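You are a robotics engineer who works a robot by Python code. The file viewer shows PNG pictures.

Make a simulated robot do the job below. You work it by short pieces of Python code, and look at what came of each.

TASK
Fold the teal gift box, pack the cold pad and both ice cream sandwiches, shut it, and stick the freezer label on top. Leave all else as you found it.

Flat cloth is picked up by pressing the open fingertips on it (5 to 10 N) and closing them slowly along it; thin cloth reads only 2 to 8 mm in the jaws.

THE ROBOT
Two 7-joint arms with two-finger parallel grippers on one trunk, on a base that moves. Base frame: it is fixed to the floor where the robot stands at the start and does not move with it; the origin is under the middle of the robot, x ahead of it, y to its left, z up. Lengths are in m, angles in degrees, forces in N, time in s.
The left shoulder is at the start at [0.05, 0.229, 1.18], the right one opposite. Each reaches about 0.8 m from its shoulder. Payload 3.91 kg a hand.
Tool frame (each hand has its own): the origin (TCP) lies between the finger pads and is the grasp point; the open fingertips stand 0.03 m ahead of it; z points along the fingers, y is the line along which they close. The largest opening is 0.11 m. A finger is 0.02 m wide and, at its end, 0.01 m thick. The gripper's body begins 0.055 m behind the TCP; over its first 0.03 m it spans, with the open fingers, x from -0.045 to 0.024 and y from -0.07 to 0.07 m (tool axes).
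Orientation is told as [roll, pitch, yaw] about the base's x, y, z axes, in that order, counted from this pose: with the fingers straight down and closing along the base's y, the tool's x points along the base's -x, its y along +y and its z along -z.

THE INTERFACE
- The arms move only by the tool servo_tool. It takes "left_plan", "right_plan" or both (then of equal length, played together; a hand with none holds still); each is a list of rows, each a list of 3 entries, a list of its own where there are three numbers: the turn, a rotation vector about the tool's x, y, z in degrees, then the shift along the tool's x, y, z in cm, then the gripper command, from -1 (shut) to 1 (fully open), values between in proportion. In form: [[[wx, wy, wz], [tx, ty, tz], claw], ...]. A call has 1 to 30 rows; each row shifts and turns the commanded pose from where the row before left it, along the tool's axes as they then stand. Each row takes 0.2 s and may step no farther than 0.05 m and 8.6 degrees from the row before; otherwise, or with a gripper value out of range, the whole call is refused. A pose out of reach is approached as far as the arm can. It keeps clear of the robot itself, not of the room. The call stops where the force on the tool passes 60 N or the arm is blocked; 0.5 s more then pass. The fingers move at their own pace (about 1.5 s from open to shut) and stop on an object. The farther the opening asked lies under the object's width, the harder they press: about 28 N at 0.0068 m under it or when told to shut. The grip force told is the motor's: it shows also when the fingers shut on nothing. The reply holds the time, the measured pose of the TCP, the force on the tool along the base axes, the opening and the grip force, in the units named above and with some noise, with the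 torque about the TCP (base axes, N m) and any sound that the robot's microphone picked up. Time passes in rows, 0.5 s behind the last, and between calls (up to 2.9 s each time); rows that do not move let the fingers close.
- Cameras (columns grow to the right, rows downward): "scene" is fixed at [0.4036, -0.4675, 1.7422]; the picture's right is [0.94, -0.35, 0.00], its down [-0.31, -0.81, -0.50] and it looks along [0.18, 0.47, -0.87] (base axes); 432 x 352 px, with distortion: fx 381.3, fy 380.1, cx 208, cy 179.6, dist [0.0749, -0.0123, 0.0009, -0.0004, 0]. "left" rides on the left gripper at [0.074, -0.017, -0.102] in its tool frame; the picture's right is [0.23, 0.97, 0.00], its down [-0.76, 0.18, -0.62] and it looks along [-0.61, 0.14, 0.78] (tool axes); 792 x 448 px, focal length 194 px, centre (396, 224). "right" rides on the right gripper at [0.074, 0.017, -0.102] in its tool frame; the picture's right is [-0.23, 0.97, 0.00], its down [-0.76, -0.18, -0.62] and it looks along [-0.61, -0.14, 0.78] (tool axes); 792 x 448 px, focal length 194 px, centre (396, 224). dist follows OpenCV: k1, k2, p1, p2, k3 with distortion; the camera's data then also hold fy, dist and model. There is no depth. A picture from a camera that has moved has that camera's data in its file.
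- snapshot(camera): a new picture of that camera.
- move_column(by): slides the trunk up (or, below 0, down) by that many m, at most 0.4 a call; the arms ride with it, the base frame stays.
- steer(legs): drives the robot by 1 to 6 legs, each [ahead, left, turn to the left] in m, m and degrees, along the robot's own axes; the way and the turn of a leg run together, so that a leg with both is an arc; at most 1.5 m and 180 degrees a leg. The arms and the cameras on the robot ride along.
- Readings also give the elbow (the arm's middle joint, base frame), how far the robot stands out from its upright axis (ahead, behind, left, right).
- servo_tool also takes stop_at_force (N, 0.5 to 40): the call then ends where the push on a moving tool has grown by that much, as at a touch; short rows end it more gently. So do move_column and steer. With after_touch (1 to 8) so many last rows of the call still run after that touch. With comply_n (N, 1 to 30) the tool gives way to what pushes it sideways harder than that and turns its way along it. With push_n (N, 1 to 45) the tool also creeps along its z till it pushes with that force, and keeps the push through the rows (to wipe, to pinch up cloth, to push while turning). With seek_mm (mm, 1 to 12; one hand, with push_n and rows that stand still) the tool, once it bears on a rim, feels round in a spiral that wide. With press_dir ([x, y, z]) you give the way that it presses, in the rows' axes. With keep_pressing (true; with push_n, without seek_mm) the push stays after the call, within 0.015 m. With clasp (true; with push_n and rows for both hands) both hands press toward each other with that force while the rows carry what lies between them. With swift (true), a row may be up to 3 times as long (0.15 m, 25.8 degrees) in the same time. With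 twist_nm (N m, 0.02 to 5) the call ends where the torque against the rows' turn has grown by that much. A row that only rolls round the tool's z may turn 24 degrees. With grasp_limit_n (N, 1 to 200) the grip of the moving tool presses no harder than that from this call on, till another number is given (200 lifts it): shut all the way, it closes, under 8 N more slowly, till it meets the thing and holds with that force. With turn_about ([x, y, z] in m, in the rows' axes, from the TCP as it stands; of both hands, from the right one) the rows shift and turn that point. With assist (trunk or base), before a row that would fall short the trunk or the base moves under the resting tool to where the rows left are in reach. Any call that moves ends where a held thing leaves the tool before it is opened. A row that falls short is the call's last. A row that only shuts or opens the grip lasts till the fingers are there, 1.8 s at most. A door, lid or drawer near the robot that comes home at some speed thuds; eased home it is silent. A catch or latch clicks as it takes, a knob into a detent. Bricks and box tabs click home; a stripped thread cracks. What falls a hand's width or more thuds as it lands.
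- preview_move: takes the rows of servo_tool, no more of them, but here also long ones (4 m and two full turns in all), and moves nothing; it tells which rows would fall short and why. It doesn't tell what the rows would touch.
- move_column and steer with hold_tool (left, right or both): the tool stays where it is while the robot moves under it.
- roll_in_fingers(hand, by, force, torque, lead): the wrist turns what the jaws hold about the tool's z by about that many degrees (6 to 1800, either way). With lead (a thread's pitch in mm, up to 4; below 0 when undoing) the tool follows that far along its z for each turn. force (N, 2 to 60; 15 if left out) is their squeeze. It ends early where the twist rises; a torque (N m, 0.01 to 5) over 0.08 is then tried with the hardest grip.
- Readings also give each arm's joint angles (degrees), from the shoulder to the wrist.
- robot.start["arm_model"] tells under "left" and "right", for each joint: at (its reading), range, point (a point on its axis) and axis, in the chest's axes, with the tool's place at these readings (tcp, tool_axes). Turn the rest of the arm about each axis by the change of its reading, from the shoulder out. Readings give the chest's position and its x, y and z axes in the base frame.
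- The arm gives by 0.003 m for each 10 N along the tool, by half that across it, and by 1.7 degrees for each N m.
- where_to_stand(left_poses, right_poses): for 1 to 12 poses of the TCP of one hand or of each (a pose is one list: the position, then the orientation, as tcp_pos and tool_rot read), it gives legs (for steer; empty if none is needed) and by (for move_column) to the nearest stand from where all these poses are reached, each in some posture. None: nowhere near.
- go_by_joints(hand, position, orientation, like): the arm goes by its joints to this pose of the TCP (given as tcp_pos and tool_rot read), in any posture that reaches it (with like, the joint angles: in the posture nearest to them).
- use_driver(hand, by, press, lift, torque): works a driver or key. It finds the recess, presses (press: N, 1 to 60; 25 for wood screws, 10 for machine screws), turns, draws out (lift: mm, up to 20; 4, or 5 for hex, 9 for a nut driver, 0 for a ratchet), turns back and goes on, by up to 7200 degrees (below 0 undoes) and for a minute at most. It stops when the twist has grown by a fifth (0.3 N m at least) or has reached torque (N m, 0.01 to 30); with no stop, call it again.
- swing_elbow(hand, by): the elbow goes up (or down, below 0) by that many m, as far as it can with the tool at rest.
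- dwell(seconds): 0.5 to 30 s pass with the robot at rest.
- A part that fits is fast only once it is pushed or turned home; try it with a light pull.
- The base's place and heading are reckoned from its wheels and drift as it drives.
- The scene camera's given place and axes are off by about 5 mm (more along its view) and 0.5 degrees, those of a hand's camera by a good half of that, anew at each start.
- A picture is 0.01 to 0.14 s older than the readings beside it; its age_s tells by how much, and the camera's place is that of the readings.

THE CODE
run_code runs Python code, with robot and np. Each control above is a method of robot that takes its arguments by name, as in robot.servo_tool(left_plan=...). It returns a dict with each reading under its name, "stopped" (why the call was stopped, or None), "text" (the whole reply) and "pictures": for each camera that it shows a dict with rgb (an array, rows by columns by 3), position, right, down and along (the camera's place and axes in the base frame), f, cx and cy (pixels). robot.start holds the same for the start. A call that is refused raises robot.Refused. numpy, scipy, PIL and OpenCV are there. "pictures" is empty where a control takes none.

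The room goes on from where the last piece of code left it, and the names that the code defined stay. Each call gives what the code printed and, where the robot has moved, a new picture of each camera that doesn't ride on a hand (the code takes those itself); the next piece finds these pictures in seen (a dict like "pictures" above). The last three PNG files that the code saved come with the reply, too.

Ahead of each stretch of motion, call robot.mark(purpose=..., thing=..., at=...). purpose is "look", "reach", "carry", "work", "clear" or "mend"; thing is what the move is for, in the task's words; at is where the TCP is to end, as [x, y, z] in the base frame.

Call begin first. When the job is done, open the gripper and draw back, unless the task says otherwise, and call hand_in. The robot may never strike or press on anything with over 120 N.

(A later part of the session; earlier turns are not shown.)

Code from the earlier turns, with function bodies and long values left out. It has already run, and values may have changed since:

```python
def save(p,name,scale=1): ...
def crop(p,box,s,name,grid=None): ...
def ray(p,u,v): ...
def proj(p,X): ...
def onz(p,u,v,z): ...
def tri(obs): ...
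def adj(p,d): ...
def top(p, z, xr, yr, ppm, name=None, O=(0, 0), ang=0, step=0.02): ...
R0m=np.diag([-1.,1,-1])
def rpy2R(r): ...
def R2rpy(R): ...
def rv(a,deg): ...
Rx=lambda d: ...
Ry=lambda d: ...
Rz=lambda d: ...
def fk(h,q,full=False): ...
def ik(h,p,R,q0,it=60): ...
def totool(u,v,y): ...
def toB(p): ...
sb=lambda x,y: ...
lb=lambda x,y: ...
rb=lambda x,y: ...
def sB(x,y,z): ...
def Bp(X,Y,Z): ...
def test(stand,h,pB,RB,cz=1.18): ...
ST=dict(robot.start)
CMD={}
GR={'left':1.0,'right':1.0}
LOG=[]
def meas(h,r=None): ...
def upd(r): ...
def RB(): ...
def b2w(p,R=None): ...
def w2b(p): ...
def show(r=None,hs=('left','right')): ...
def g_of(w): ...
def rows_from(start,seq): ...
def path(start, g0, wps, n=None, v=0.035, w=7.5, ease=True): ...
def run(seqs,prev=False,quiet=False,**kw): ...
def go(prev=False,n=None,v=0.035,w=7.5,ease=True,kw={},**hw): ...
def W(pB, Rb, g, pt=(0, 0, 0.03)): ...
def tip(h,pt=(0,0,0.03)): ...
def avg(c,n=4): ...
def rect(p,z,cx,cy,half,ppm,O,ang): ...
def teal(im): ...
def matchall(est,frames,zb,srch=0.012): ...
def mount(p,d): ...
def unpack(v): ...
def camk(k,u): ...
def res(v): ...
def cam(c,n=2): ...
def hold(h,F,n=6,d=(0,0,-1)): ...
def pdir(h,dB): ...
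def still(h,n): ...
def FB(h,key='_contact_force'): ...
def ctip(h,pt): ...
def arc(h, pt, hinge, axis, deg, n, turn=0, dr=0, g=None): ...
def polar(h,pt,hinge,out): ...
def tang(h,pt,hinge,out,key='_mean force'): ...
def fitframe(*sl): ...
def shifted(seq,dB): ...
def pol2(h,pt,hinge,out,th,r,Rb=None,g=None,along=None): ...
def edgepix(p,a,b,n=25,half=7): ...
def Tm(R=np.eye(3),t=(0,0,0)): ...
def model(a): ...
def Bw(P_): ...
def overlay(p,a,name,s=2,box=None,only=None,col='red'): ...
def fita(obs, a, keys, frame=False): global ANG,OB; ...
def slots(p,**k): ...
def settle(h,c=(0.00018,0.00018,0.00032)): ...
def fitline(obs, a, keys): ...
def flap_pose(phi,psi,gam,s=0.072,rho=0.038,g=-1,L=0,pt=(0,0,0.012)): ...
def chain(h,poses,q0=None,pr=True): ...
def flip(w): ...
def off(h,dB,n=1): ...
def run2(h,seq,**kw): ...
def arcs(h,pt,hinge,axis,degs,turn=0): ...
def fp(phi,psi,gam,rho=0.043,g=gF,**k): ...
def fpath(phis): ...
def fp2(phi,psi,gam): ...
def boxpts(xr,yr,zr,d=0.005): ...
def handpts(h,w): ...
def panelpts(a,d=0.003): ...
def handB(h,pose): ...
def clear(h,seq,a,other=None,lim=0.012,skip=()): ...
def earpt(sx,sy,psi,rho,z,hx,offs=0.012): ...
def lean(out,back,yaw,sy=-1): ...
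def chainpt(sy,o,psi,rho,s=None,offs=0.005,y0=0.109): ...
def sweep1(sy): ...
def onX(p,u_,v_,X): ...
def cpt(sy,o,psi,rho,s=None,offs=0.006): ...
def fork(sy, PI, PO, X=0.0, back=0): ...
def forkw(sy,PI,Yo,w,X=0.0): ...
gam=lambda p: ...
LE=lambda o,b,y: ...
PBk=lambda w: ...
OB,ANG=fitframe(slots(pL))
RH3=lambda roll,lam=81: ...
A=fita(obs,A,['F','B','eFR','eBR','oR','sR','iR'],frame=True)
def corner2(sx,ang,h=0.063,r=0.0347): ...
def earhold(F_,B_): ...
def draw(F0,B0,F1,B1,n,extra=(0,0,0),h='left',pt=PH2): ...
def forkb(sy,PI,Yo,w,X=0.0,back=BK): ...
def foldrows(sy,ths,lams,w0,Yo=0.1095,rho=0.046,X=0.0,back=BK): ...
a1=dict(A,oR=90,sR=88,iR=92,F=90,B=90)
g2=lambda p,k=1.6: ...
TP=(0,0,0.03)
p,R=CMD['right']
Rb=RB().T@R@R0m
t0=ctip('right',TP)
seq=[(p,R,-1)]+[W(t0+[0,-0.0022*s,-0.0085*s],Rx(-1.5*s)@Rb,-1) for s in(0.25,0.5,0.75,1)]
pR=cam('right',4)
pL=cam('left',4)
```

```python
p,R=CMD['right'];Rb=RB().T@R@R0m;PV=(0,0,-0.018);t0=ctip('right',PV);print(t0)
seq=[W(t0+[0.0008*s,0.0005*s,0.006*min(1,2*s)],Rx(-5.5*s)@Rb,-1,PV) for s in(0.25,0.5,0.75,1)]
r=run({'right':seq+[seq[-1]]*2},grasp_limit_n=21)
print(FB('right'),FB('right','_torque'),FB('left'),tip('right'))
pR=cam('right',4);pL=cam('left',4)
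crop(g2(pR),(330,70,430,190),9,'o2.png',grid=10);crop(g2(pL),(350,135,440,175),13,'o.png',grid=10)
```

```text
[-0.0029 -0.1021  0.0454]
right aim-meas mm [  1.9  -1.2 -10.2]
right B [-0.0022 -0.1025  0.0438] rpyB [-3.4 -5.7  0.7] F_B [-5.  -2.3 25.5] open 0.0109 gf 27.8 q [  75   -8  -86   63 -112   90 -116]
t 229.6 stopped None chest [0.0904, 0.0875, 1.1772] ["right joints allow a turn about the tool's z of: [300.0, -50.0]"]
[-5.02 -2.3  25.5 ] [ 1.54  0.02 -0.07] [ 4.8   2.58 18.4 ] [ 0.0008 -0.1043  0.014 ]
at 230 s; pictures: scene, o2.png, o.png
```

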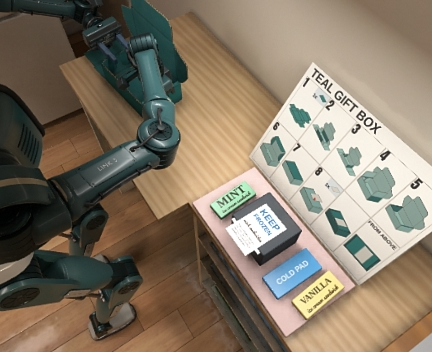

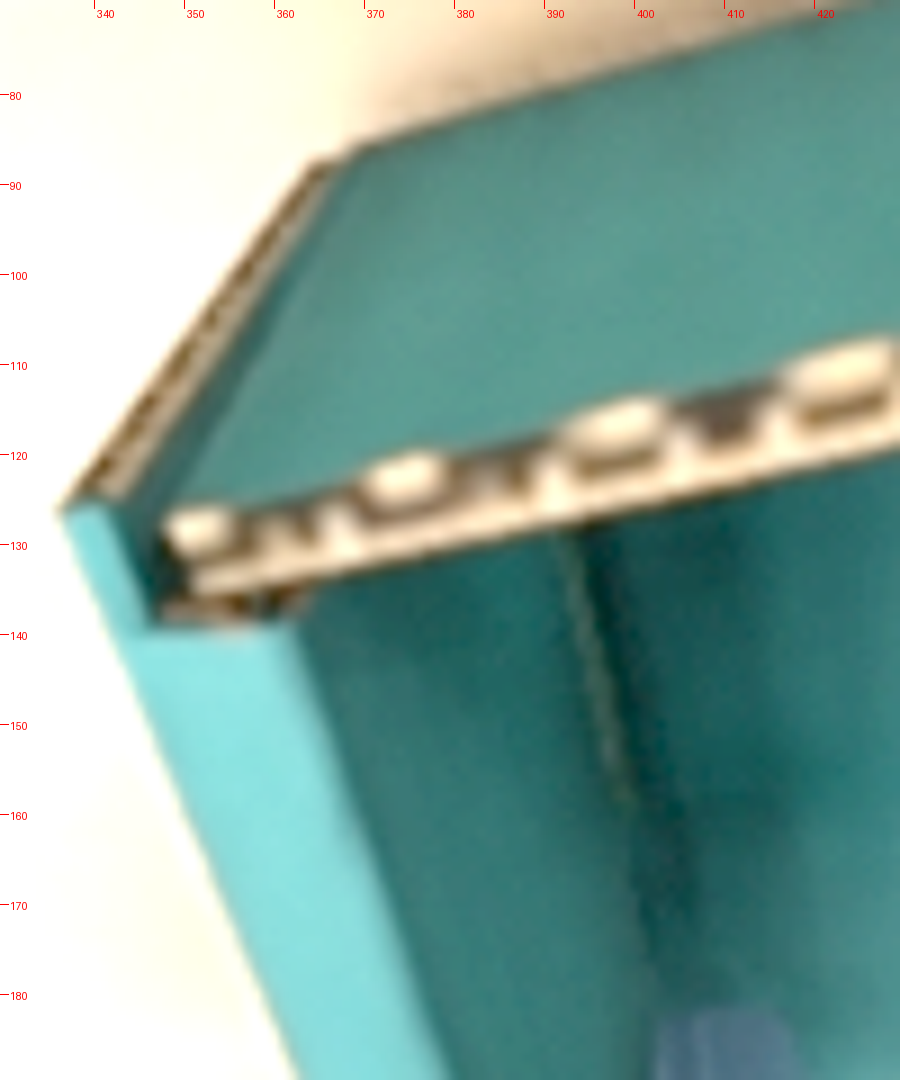

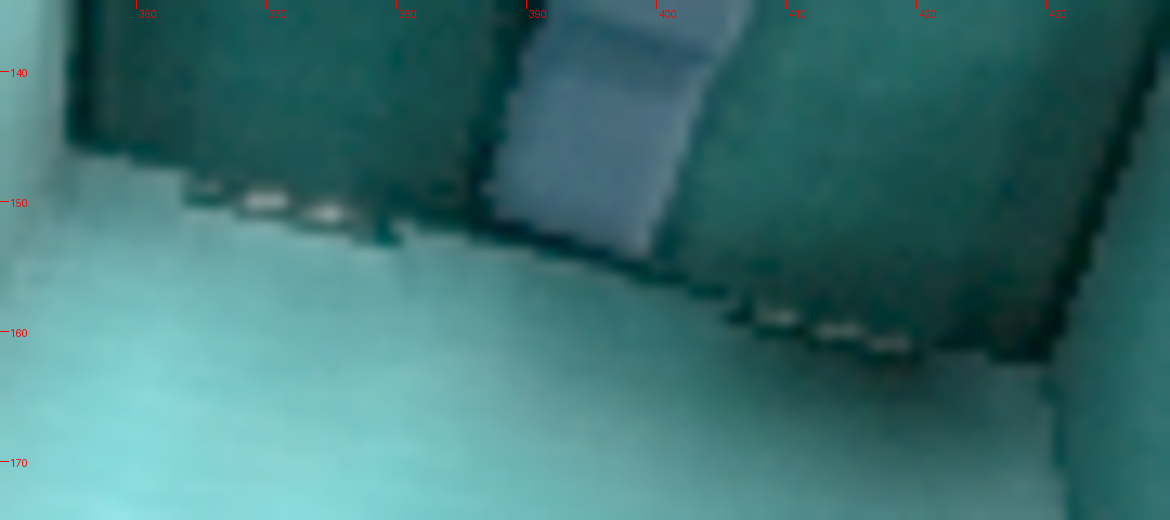

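```python
t1=tip('right')
seq=[W((0.001,-0.1035,0.009),lean(-4,5,0,-1),-1),W((0.001,-0.1035,0.014),lean(-2,5,0,-1),g_of(0.0145)),W((0.001,-0.1035,0.016),lean(-2,5,0,-1),g_of(0.0145))]
r=run({'right':seq+[seq[-1]]*2})
print(FB('right','_mean force'),FB('right','_torque'),FB('left'),tip('right'))
pR=cam('right',4);pL=cam('left',4)
crop(g2(pR),(330,70,430,190),9,'o2.png',grid=10);crop(g2(pL),(350,135,440,175),13,'o.png',grid=10)
```

```text
right aim-meas mm [0.9 0.9 3.5]
right B [-0.0025 -0.1034  0.0424] rpyB [-1.7 -4.4  0.5] F_B [ 0.6  2.7 -1.8] open 0.0152 gf 1.3 q [  75   -7  -85   64 -111   89 -116]
t 230.7 stopped None chest [0.091, 0.0903, 1.1767] ["right joints allow a turn about the tool's z of: [310.0, -50.0]"]
[ 0.16  2.45 -1.51] [ 0.06 -0.   -0.01] [-0.11  4.9  20.3 ] [-0.0002 -0.1043  0.0125]
at 231 s; pictures: scene, o2.png, o.png
```

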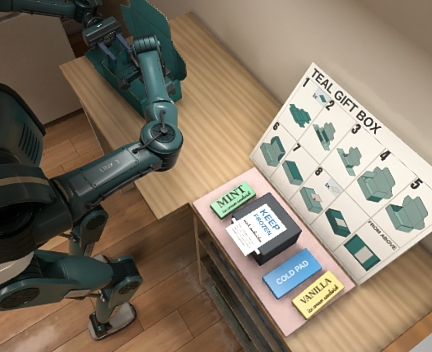

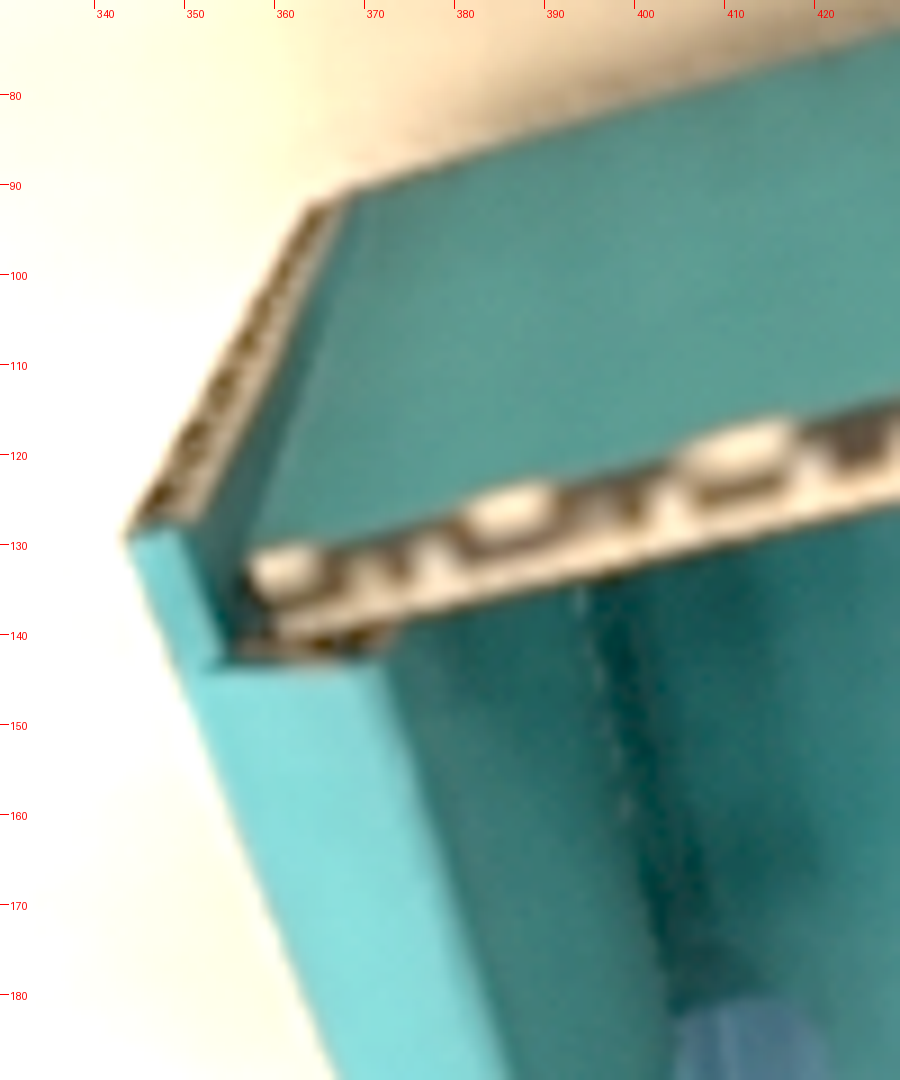

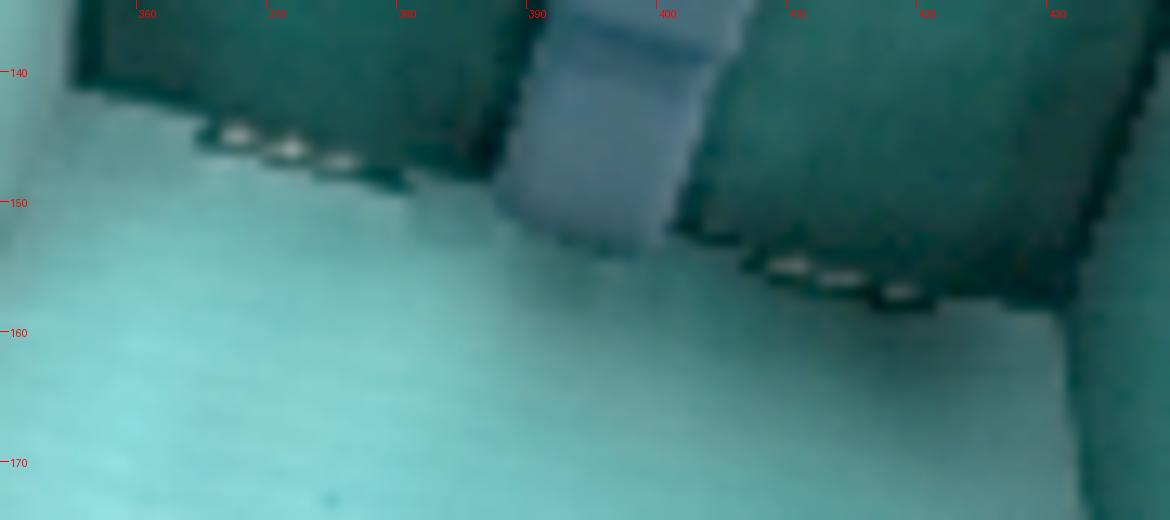

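```python
CMD['right']=meas('right');g145=GR['right']
wp=[W((0.008,-0.1042,0.021),lean(-2,15,0,-1),g145),W((0.021,-0.104,0.029),lean(-2,28,0,-1),g145),W((0.031,-0.104,0.032),lean(-2,38,0,-1),g145)]
chain('right',wp);PE=(0.024,0,-0.055);print([w2b(w_[0]+w_[1]@PE).round(3) for w_ in wp])
clear('right',wp,dict(A,oR=90,sR=65,iR=115),other=(*meas('left'),GR['left']),lim=0.012,skip=[('fing',k) for k in('oR','sR','iR','eFR','eBR')])
robot.mark(purpose='work',thing='teal gift box: press the right wall\'s top down',at=[float(x) for x in wp[-1][0]])
r=go(right=wp,w=6)
print(FB('right'),tip('right'),tip('right',PE),FB('left'))
pR=cam('right',3);pL=cam('left',3);save(pR,'r.png',1.5);crop(g2(pL,1.3),(330,60,500,190),7,'o.png',grid=10)
```

```text
[  83   -4  -97   74 -109   79 -105] err 0.000 tcp [ 0.    -0.103  0.05 ] wrist [-0.05 -0.1   0.23] elbow [-0.16 -0.37  0.28] cam [-0.1  -0.08  0.13]
[  88   -3 -105   82 -119   73  -93] err 0.000 tcp [ 0.007 -0.103  0.055] wrist [-0.08 -0.1   0.22] elbow [-0.16 -0.38  0.3 ] cam [-0.11 -0.08  0.11]
[  90   -4 -110   87 -129   72  -83] err 0.000 tcp [ 0.013 -0.103  0.056] wrist [-0.1  -0.1   0.21] elbow [-0.16 -0.38  0.31] cam [-0.11 -0.08  0.09]
[array([-0.037, -0.102,  0.097]), array([-0.04 , -0.102,  0.093]), array([-0.04 , -0.102,  0.084])]
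0 [ 0.008 -0.104  0.021] []
1 [ 0.021 -0.104  0.029] []
2 [ 0.031 -0.104  0.032] ['body-sR 11', 'body-iR 11']
right aim-meas mm [ 1.5 -0.9 -0.7]
right B [ 0.011  -0.1023  0.0563] rpyB [ -2.5 -37.8   1.7] F_B [-2.   2.2 -0.6] open 0.0153 gf 1.8 q [  77   -1  -96   87 -141   82  -94]
t 232.6 stopped None chest [0.0899, 0.0881, 1.174] ["right joints allow a turn about the tool's z of: [280.0, -100.0]"]
[-2.    2.17 -0.6 ] [ 0.0294 -0.1031  0.0326] [-0.0417 -0.1014  0.085 ] [-1.25  1.28 21.  ]
at 233 s; pictures: scene, r.png, o.png
```

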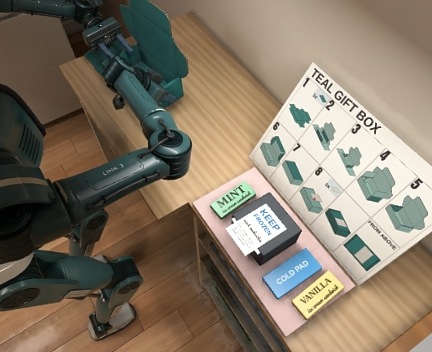

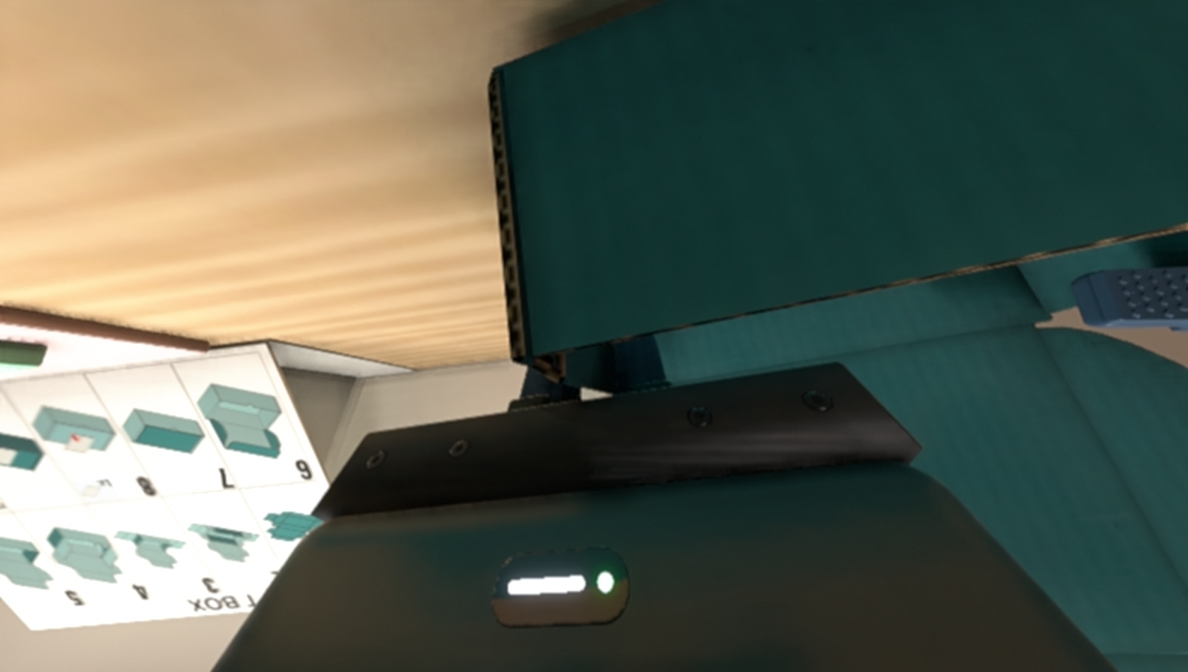

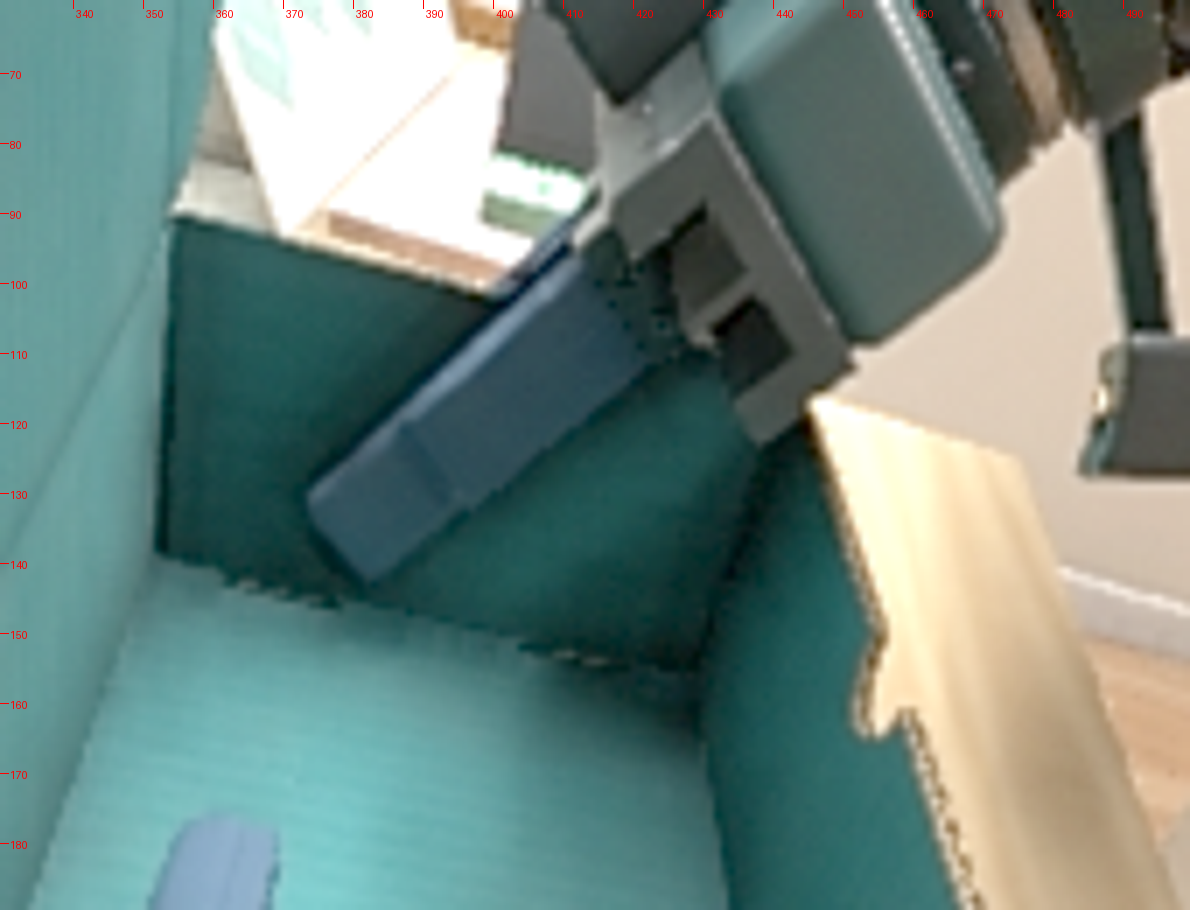

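```python
CMD['right']=meas('right');p,R=CMD['right']
seq=[(p-[0,0,dz],R,g145) for dz in(0.004,0.008)]
r=run2('right',seq+[seq[-1]]*4,push_n=25,press_dir=pdir('right',(0,0,-1)))
print(FB('right'),FB('right','_torque'),tip('right'),tip('right',PE),FB('left'))
pR=cam('right',3);pL=cam('left',3);crop(g2(pR,1.4),(300,20,480,300),4,'o2.png',grid=20);crop(g2(pL,1.3),(330,60,500,190),7,'o.png',grid=10)
```

```text
right aim-meas mm [-1.5  0.5  7.6]
right B [ 0.0125 -0.1028  0.0407] rpyB [ -2.1 -37.1   1.4] F_B [-1.9 -1.8 24.3] open 0.0148 gf 0.3 q [  76   -1  -97   85 -141   80  -94]
t 234.0 stopped None chest [0.0892, 0.0874, 1.1759] ["right joints allow a turn about the tool's z of: [280.0, -110.0]"]
[-1.88 -1.79 24.3 ] [0.1  1.18 0.03] [ 0.0306 -0.1035  0.0168] [-0.0398 -0.1021  0.0701] [ 3.76 -0.13 19.7 ]
at 234 s; pictures: scene, o2.png, o.png
```

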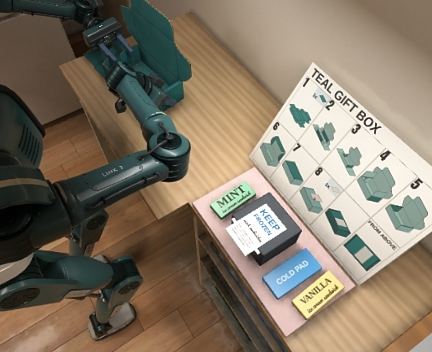

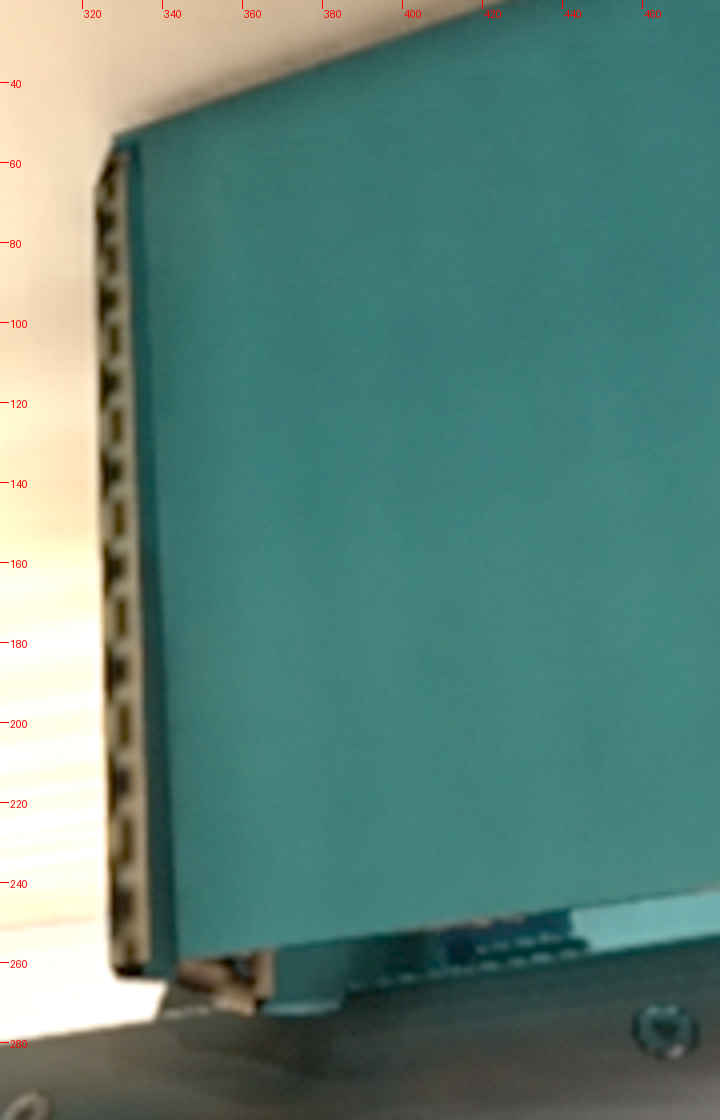

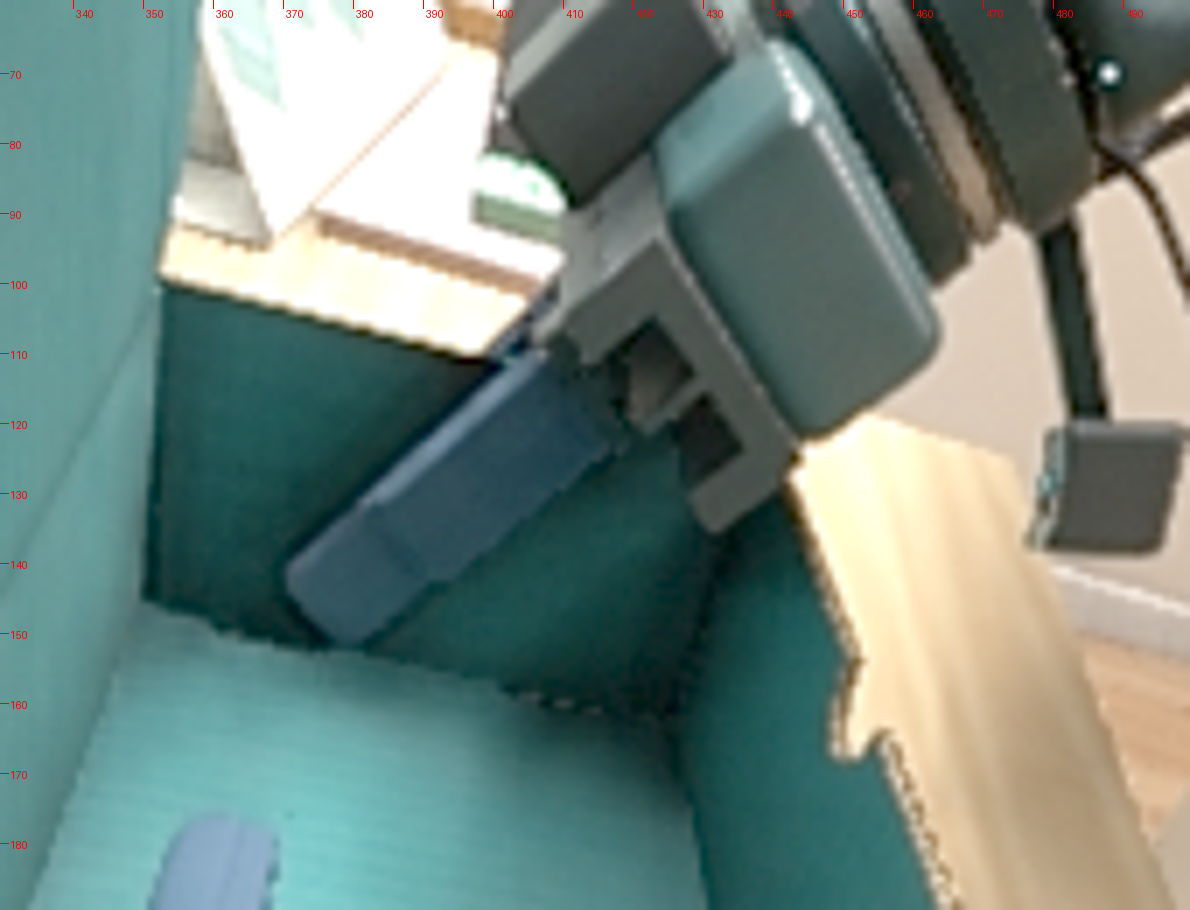

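```python
p,R=CMD['right'];Rb=RB().T@R@R0m;t0=ctip('right',PE)
seq=[W(t0,Rx(-4*s)@Rb,g,PE) for s,g in[(0.4,g145),(0.8,g_of(0.011)),(1,-1)]]
r=run({'right':seq+[seq[-1]]*5},grasp_limit_n=200)
print(FB('right'),FB('right','_torque'),tip('right'),tip('right',PE),FB('left'))
pR=cam('right',3);pL=cam('left',3);crop(g2(pR,1.4),(310,220,420,290),9,'o2.png',grid=20);crop(g2(pL,1.6),(345,135,435,175),13,'o.png',grid=10)
```

```text
right aim-meas mm [ 2.4 -0.4 -5.5]
right B [ 0.0122 -0.1042  0.0397] rpyB [ -4.4 -36.9   3.5] F_B [-2.7 -2.3 23.2] open 0.0122 gf 25.7 q [  76   -2  -98   84 -141   81  -95]
t 235.7 stopped None chest [0.0894, 0.0872, 1.1758] ["right joints allow a turn about the tool's z of: [280.0, -100.0]"]
[-2.68 -2.25 23.2 ] [1.02 1.3  0.37] [ 0.0302 -0.1054  0.0158] [-0.0401 -0.1031  0.0691] [ 2.97 -0.6  18.9 ]
at 236 s; pictures: scene, o2.png, o.png
```

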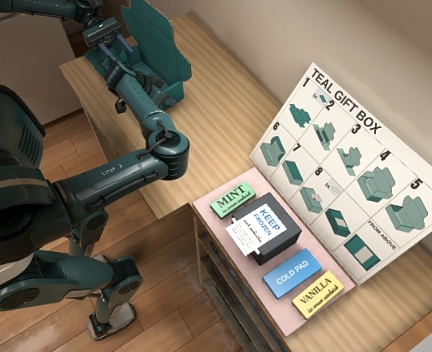

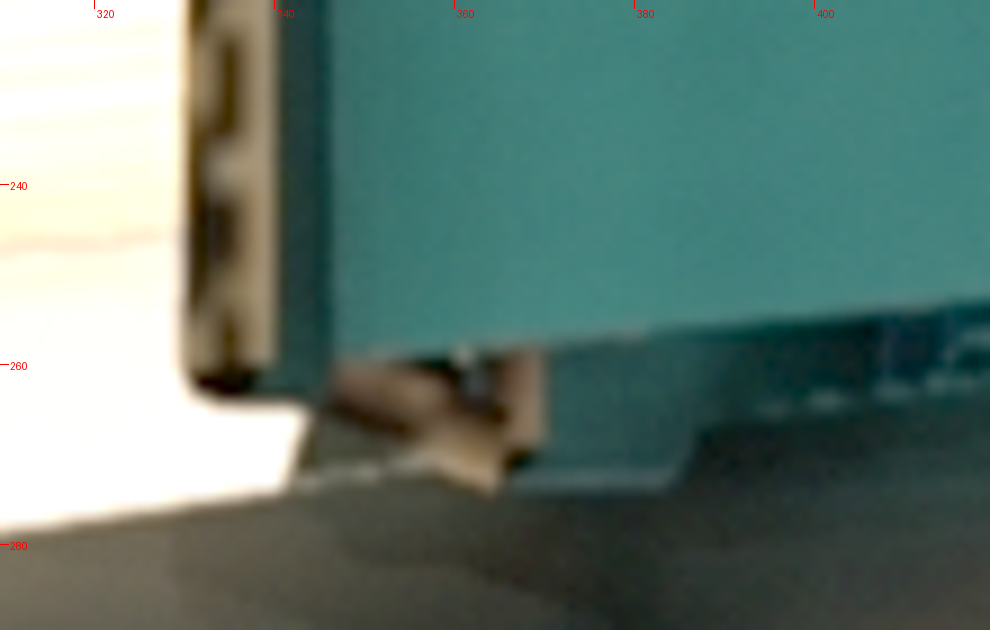

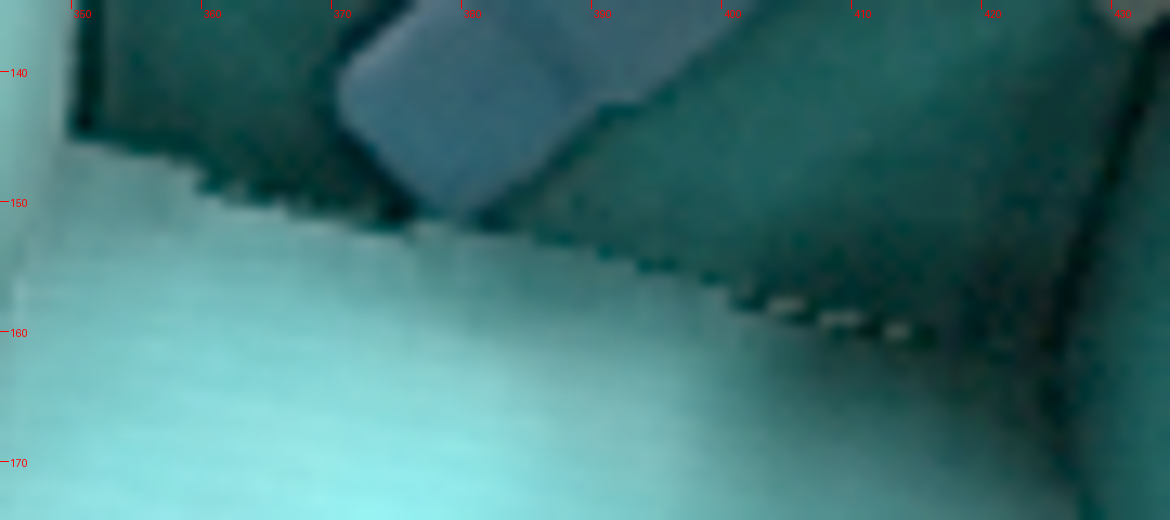

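```python
r=run2('right',still('right',8),push_n=38,press_dir=pdir('right',(0,0,-1)),grasp_limit_n=6)
print(FB('right'),FB('right','_torque'),tip('right'),tip('right',PE),FB('left'))
pR=cam('right',3);pL=cam('left',3);crop(g2(pR,1.4),(310,220,420,290),9,'o2.png',grid=20);crop(g2(pL,1.6),(345,135,435,175),13,'o.png',grid=10)
```

```text
right aim-meas mm [ 2.4 -0.3 -5.1]
right B [ 0.0122 -0.1043  0.0393] rpyB [ -5.7 -37.    4.6] F_B [-3.3 -3.3 37.7] open 0.0131 gf 6.8 q [  76   -2  -98   84 -140   81  -95]
t 237.5 stopped None chest [0.0887, 0.0869, 1.1759] ["right joints allow a turn about the tool's z of: [280.0, -100.0]"]
[-3.26 -3.32 37.7 ] [0.6  1.53 0.49] [ 0.0304 -0.1059  0.0155] [-0.0402 -0.103   0.0686] [ 4.5   0.78 18.7 ]
at 238 s; pictures: scene, o2.png, o.png
```

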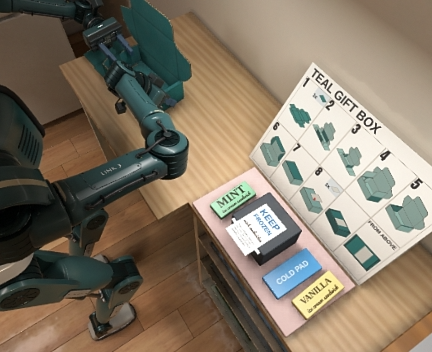

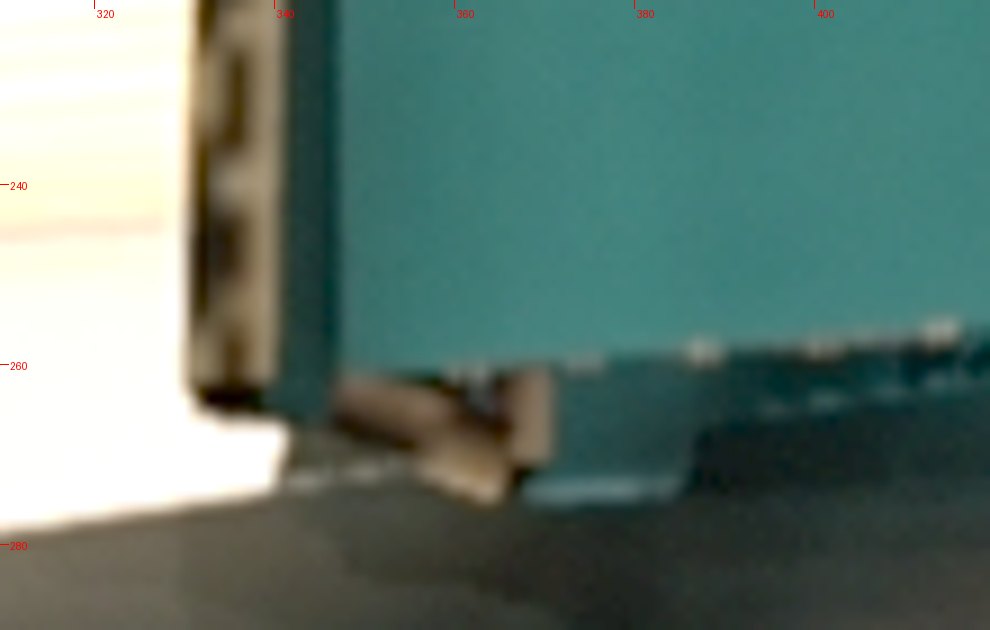

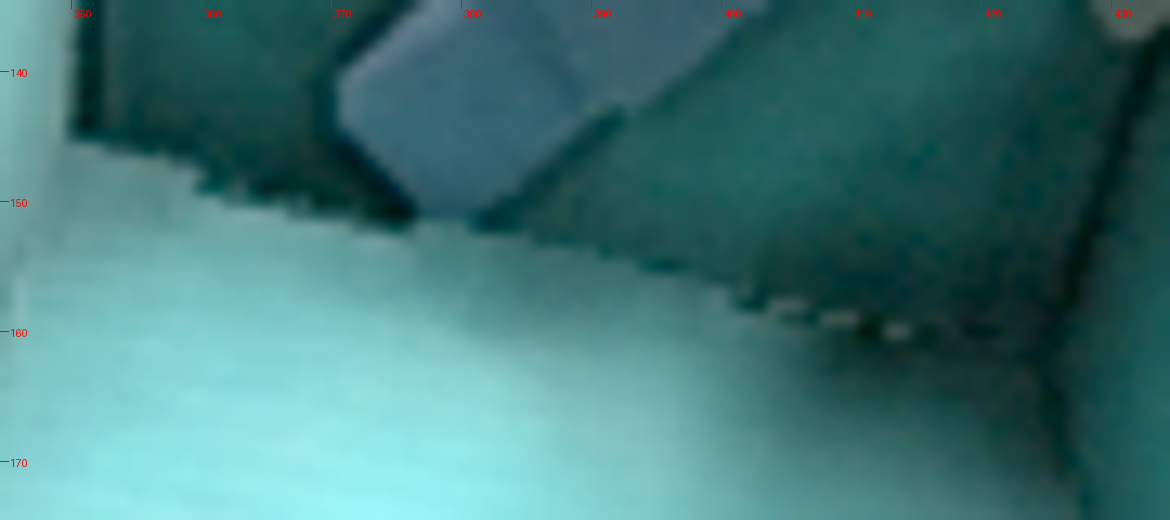

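```python
pR=cam('right',5);pL=cam('left',5);pS=cam('scene',4)
a1=dict(A,oR=90,sR=62,iR=118,F=90,B=90)
overlay(g2(pR,1.3),a1,'o2.png',2);overlay(g2(pL,1.3),a1,'o.png',5,(260,60,520,280))
print(w2b(pR['position']),RB().T@meas('right')[1])
w=ST['right_opening']
for n,pt in[('I tip +x',(.01,w/2,.03)),('I tip -x',(-.01,w/2,.03)),('O top +x',(.01,-w/2,-.04)),('O top -x',(-.01,-w/2,-.025)),('O tip',(0,-w/2,.03))]: print(n,tip('right',pt))
for n,u_,v_,X in[('outer out',330.5,262,-.067),('outer in',340.5,262,-.067),('front end',347.3,261,-.0673),('hinge o',346.5,262,-.063),('hinge i',364.5,270,-.063),('inner in',370.8,268,-.063)]: print(n,onX(pR,u_,v_,X))
```

```text
[-0.1057 -0.0887  0.0725] [[-0.7961 -0.0194  0.6048]
 [-0.0634  0.9967 -0.0515]
 [-0.6018 -0.0793 -0.7947]]
I tip +x [ 0.0223 -0.1     0.0089]
I tip -x [ 0.0382 -0.0987  0.021 ]
O top +x [-0.0198 -0.1094  0.0656]
O top -x [ 0.0052 -0.1089  0.0657]
O tip [ 0.0305 -0.1124  0.016 ]
outer out [-0.067  -0.1091  0.0693]
outer in [-0.067  -0.1069  0.0695]
front end [-0.0673 -0.1052  0.0694]
hinge o [-0.063  -0.1073  0.0692]
hinge i [-0.063  -0.103   0.0713]
inner in [-0.063  -0.1016  0.0709]
at 238 s; pictures: o2.png, o.png
```

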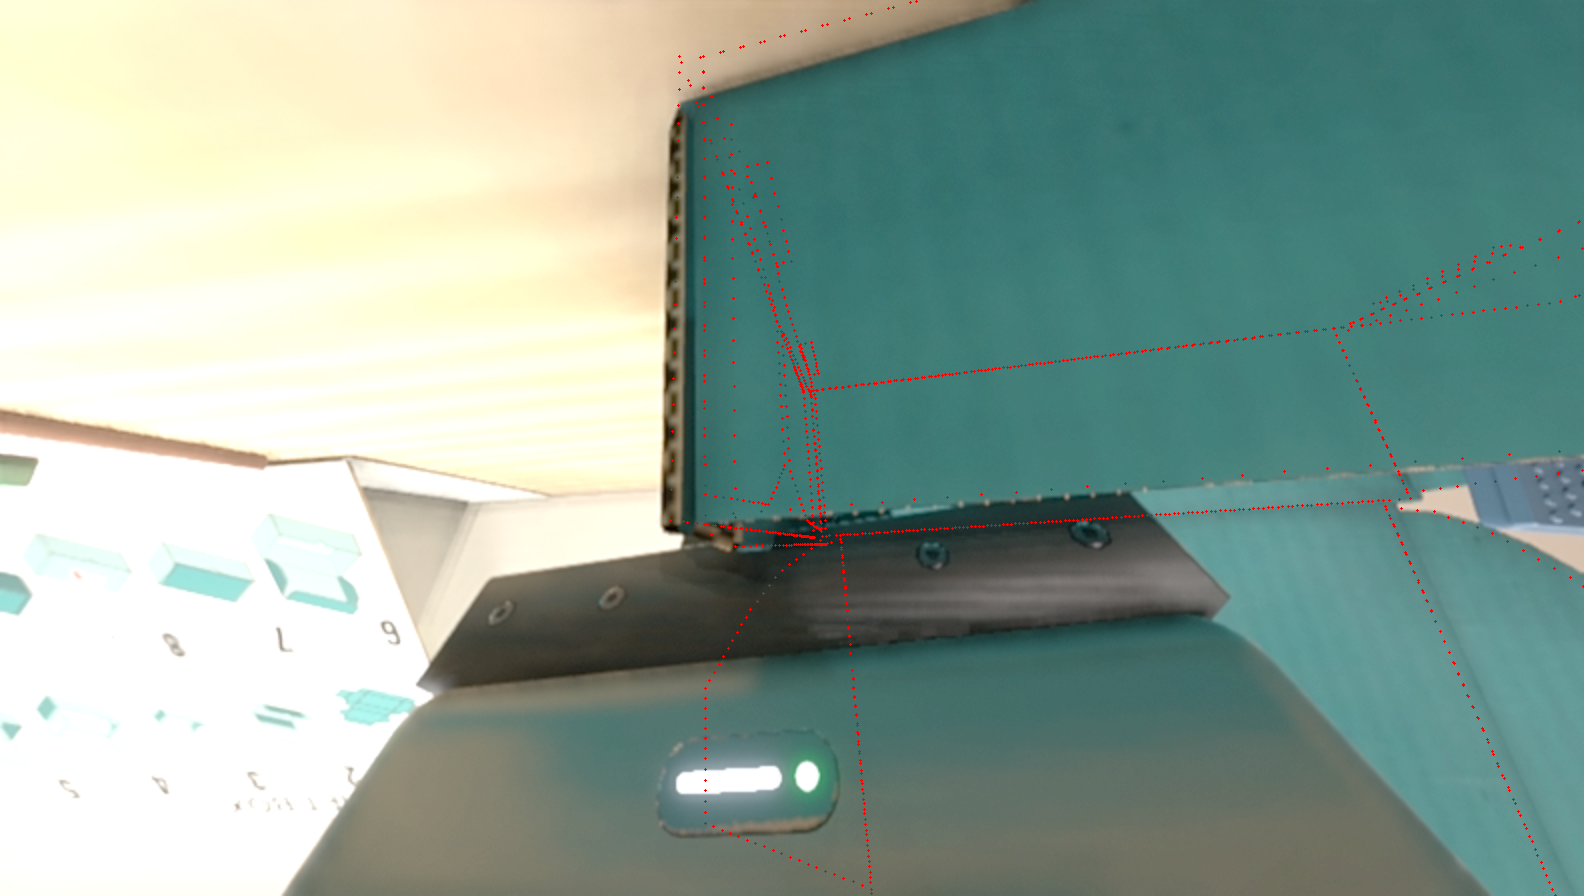

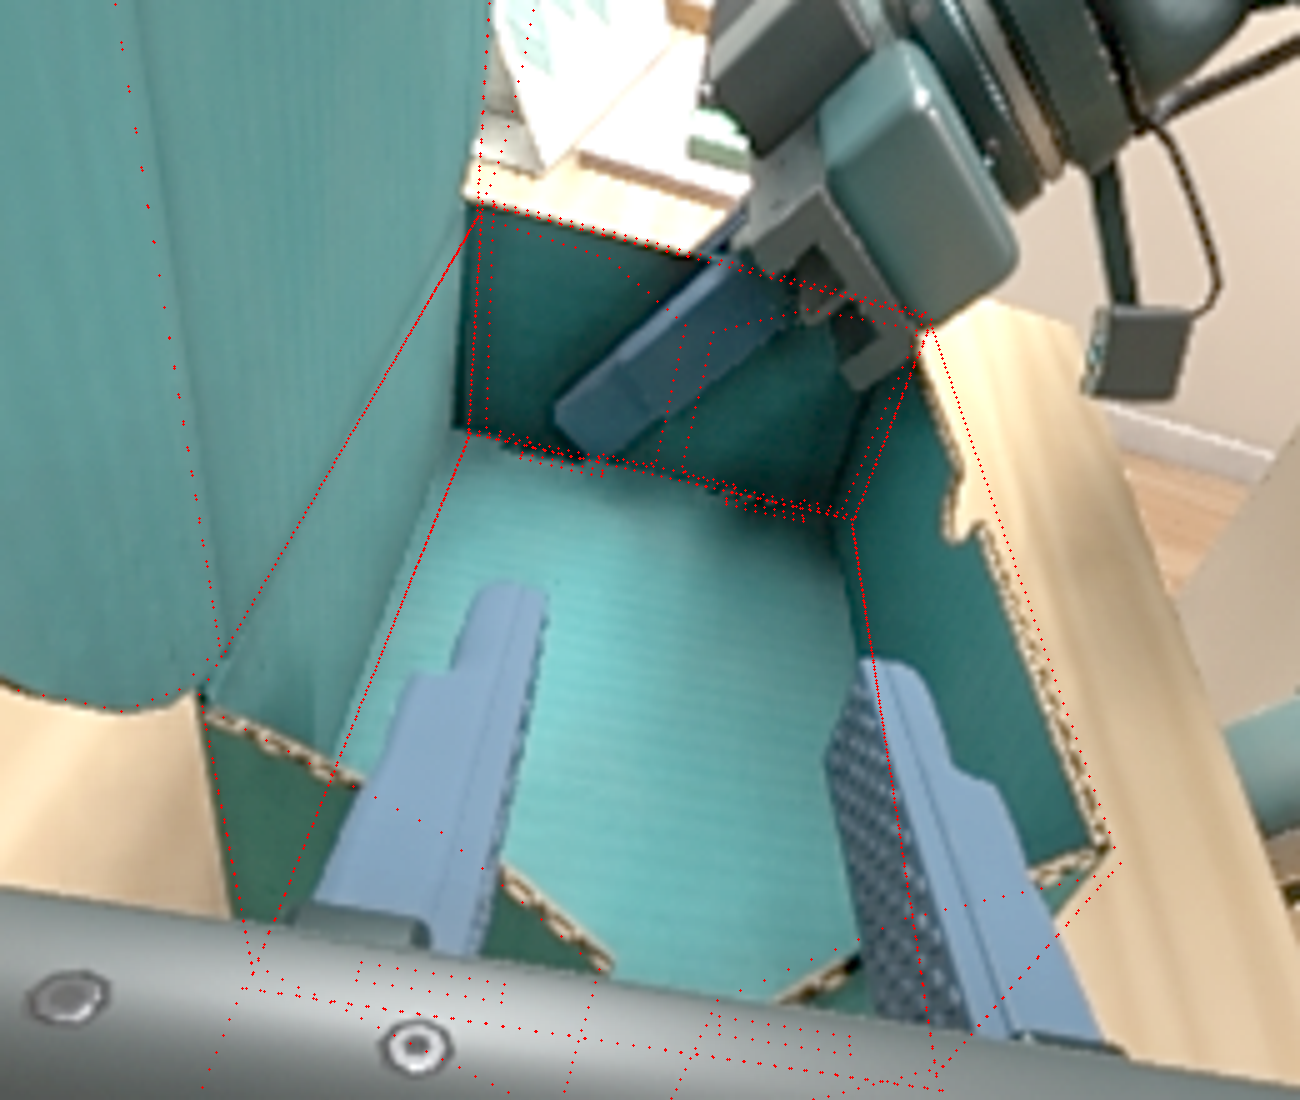

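```python
A.update(oR=90,sR=62,iR=118,F=90,B=90)
A=fita([(pL,'base',1,350.6,145.6),(pL,'base',0,426.4,163),(pL,'F',2,481.6,229.2),(pL,'B',2,300.6,201),(pR,'oR',0,338.5,54),(pR,'F',1,347,261.5)],A,['F','B'],frame=True);print(A['F'],A['B'],OB,ANG)
p,R=CMD['right']
seq=[(p+[0,0,dz],R,-1) for dz in(0.005,0.010,0.0135)]
r=run({'right':seq+[seq[-1]]*3},grasp_limit_n=12)
print(FB('right'),FB('right','_torque'),tip('right',PE))
w=ST['right_opening'];print(tip('right',(.01,w/2,.03)),tip('right',(.01,-w/2,-.04)))
pR=cam('right',3);pL=cam('left',3);crop(g2(pR,1.4),(310,220,420,290),9,'o2.png',grid=20);crop(g2(pL,1.6),(345,135,435,175),13,'o.png',grid=10)
```

```text
res px [-0.4  0.3  0.3 -1.   1.1 -0.2  0.3 -1.9 -0.4  0.2  0.8 -1. ] frame [ 3.661  -0.6179  1.6223]
89.8 90.7 [0.5107 0.3866] 20.57146810798929
right aim-meas mm [3.4 0.2 3. ]
right B [ 0.006  -0.1027  0.0395] rpyB [ -5.4 -36.8   2.6] F_B [-1.5  1.2 10.4] open 0.0131 gf 10.0 q [  76   -2  -98   84 -140   81  -95]
t 238.8 stopped None chest [0.0897, 0.089, 1.1757] ["right joints allow a turn about the tool's z of: [280.0, -100.0]"]
[-1.47  1.19 10.4 ] [0.75 0.91 0.4 ] [-0.0462 -0.0999  0.069 ]
[ 0.016  -0.0986  0.0091] [-0.0261 -0.107   0.0659]
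at 239 s; pictures: scene, o2.png, o.png
```

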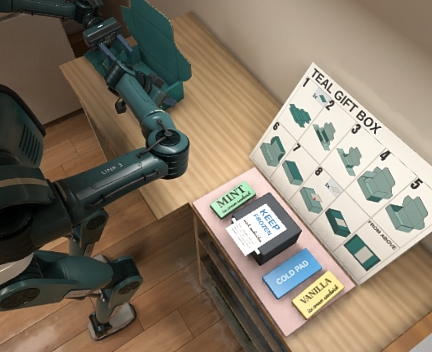

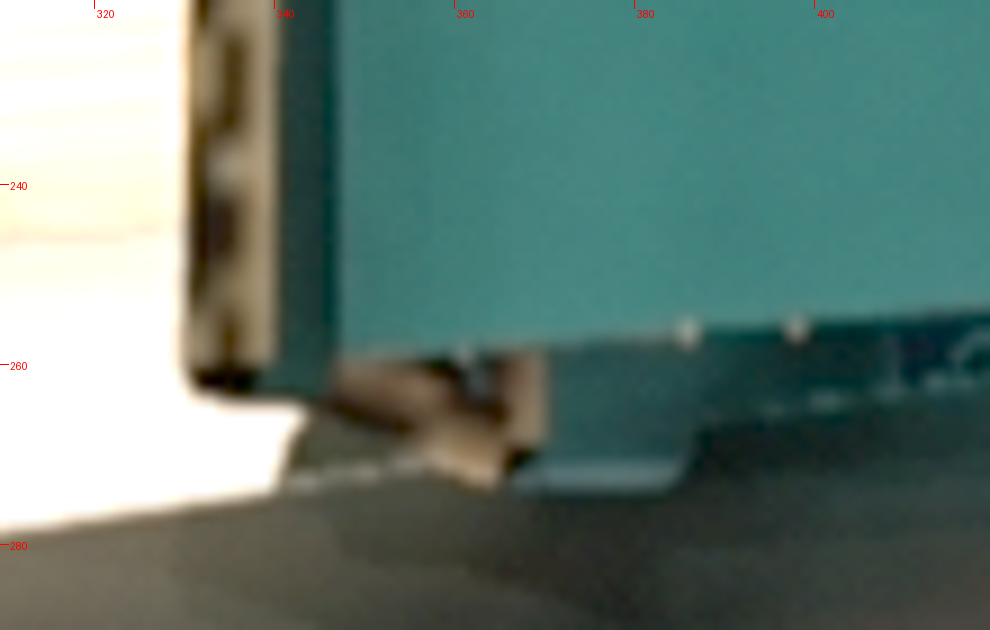

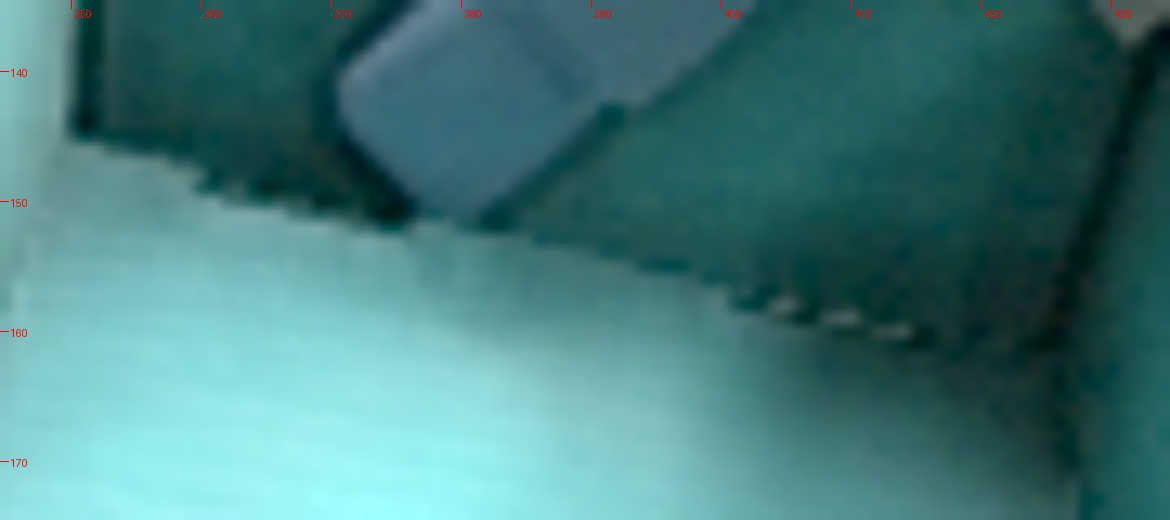

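```python
print(sorted(set(k for l in LOG for k in l.keys() if k.startswith(('left','right')))))
p,R=CMD['right'];Rb=RB().T@R@R0m;t0=ctip('right',PE)
seq=[W(t0+[0,0.0005,0.004],Rx(1)@Rb,g_of(0.0175),PE),W(t0+[0,0.001,0.006],Rx(2.5)@Rb,g_of(0.025),PE)]
robot.mark(purpose='work',thing='teal gift box: try whether the right tabs hold',at=[float(x) for x in seq[-1][0]])
r=run({'right':seq+[seq[-1]]*3},grasp_limit_n=200)
print(FB('right','_mean force'),FB('right','_torque'),tip('right',PE))
w=ST['right_opening'];print(tip('right',(.01,w/2,.03)),tip('right',(.01,-w/2,-.04)))
pR=cam('right',3);pL=cam('left',3);crop(g2(pR,1.4),(310,200,420,290),9,'o2.png',grid=20);crop(g2(pL,1.6),(345,125,435,175),13,'o.png',grid=10)
```

```text
["left joints allow a turn about the tool's z of", 'left_contact_force', 'left_elbow', 'left_gripper_force', 'left_joint angles', 'left_mean force', 'left_opening', 'left_still pressing with', 'left_tcp_pos', 'left_tool_rot', 'left_torque', 'right hand out of reach, approached as far as the arm can', "right joints allow a turn about the tool's z of", 'right_contact_force', 'right_elbow', 'right_gripper_force', 'right_joint angles', 'right_mean force', 'right_opening', 'right_still pressing with', 'right_tcp_pos', 'right_tool_rot', 'right_torque']
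right aim-meas mm [2.2 3.4 6.1]
right B [ 0.0071 -0.1036  0.0423] rpyB [ -4.5 -37.6   1. ] F_B [-2.3 -1.8  6.9] open 0.0251 gf 0.2 q [  77   -2  -98   85 -141   81  -94]
t 239.9 stopped None chest [0.0899, 0.089, 1.1757] ["right joints allow a turn about the tool's z of: [280.0, -100.0]"]
[-1.71 -1.68  5.6 ] [0.1  0.32 0.15] [-0.0454 -0.1002  0.0711]
[ 0.0179 -0.0932  0.0117] [-0.0256 -0.1136  0.0686]
at 240 s; pictures: scene, o2.png, o.png
```

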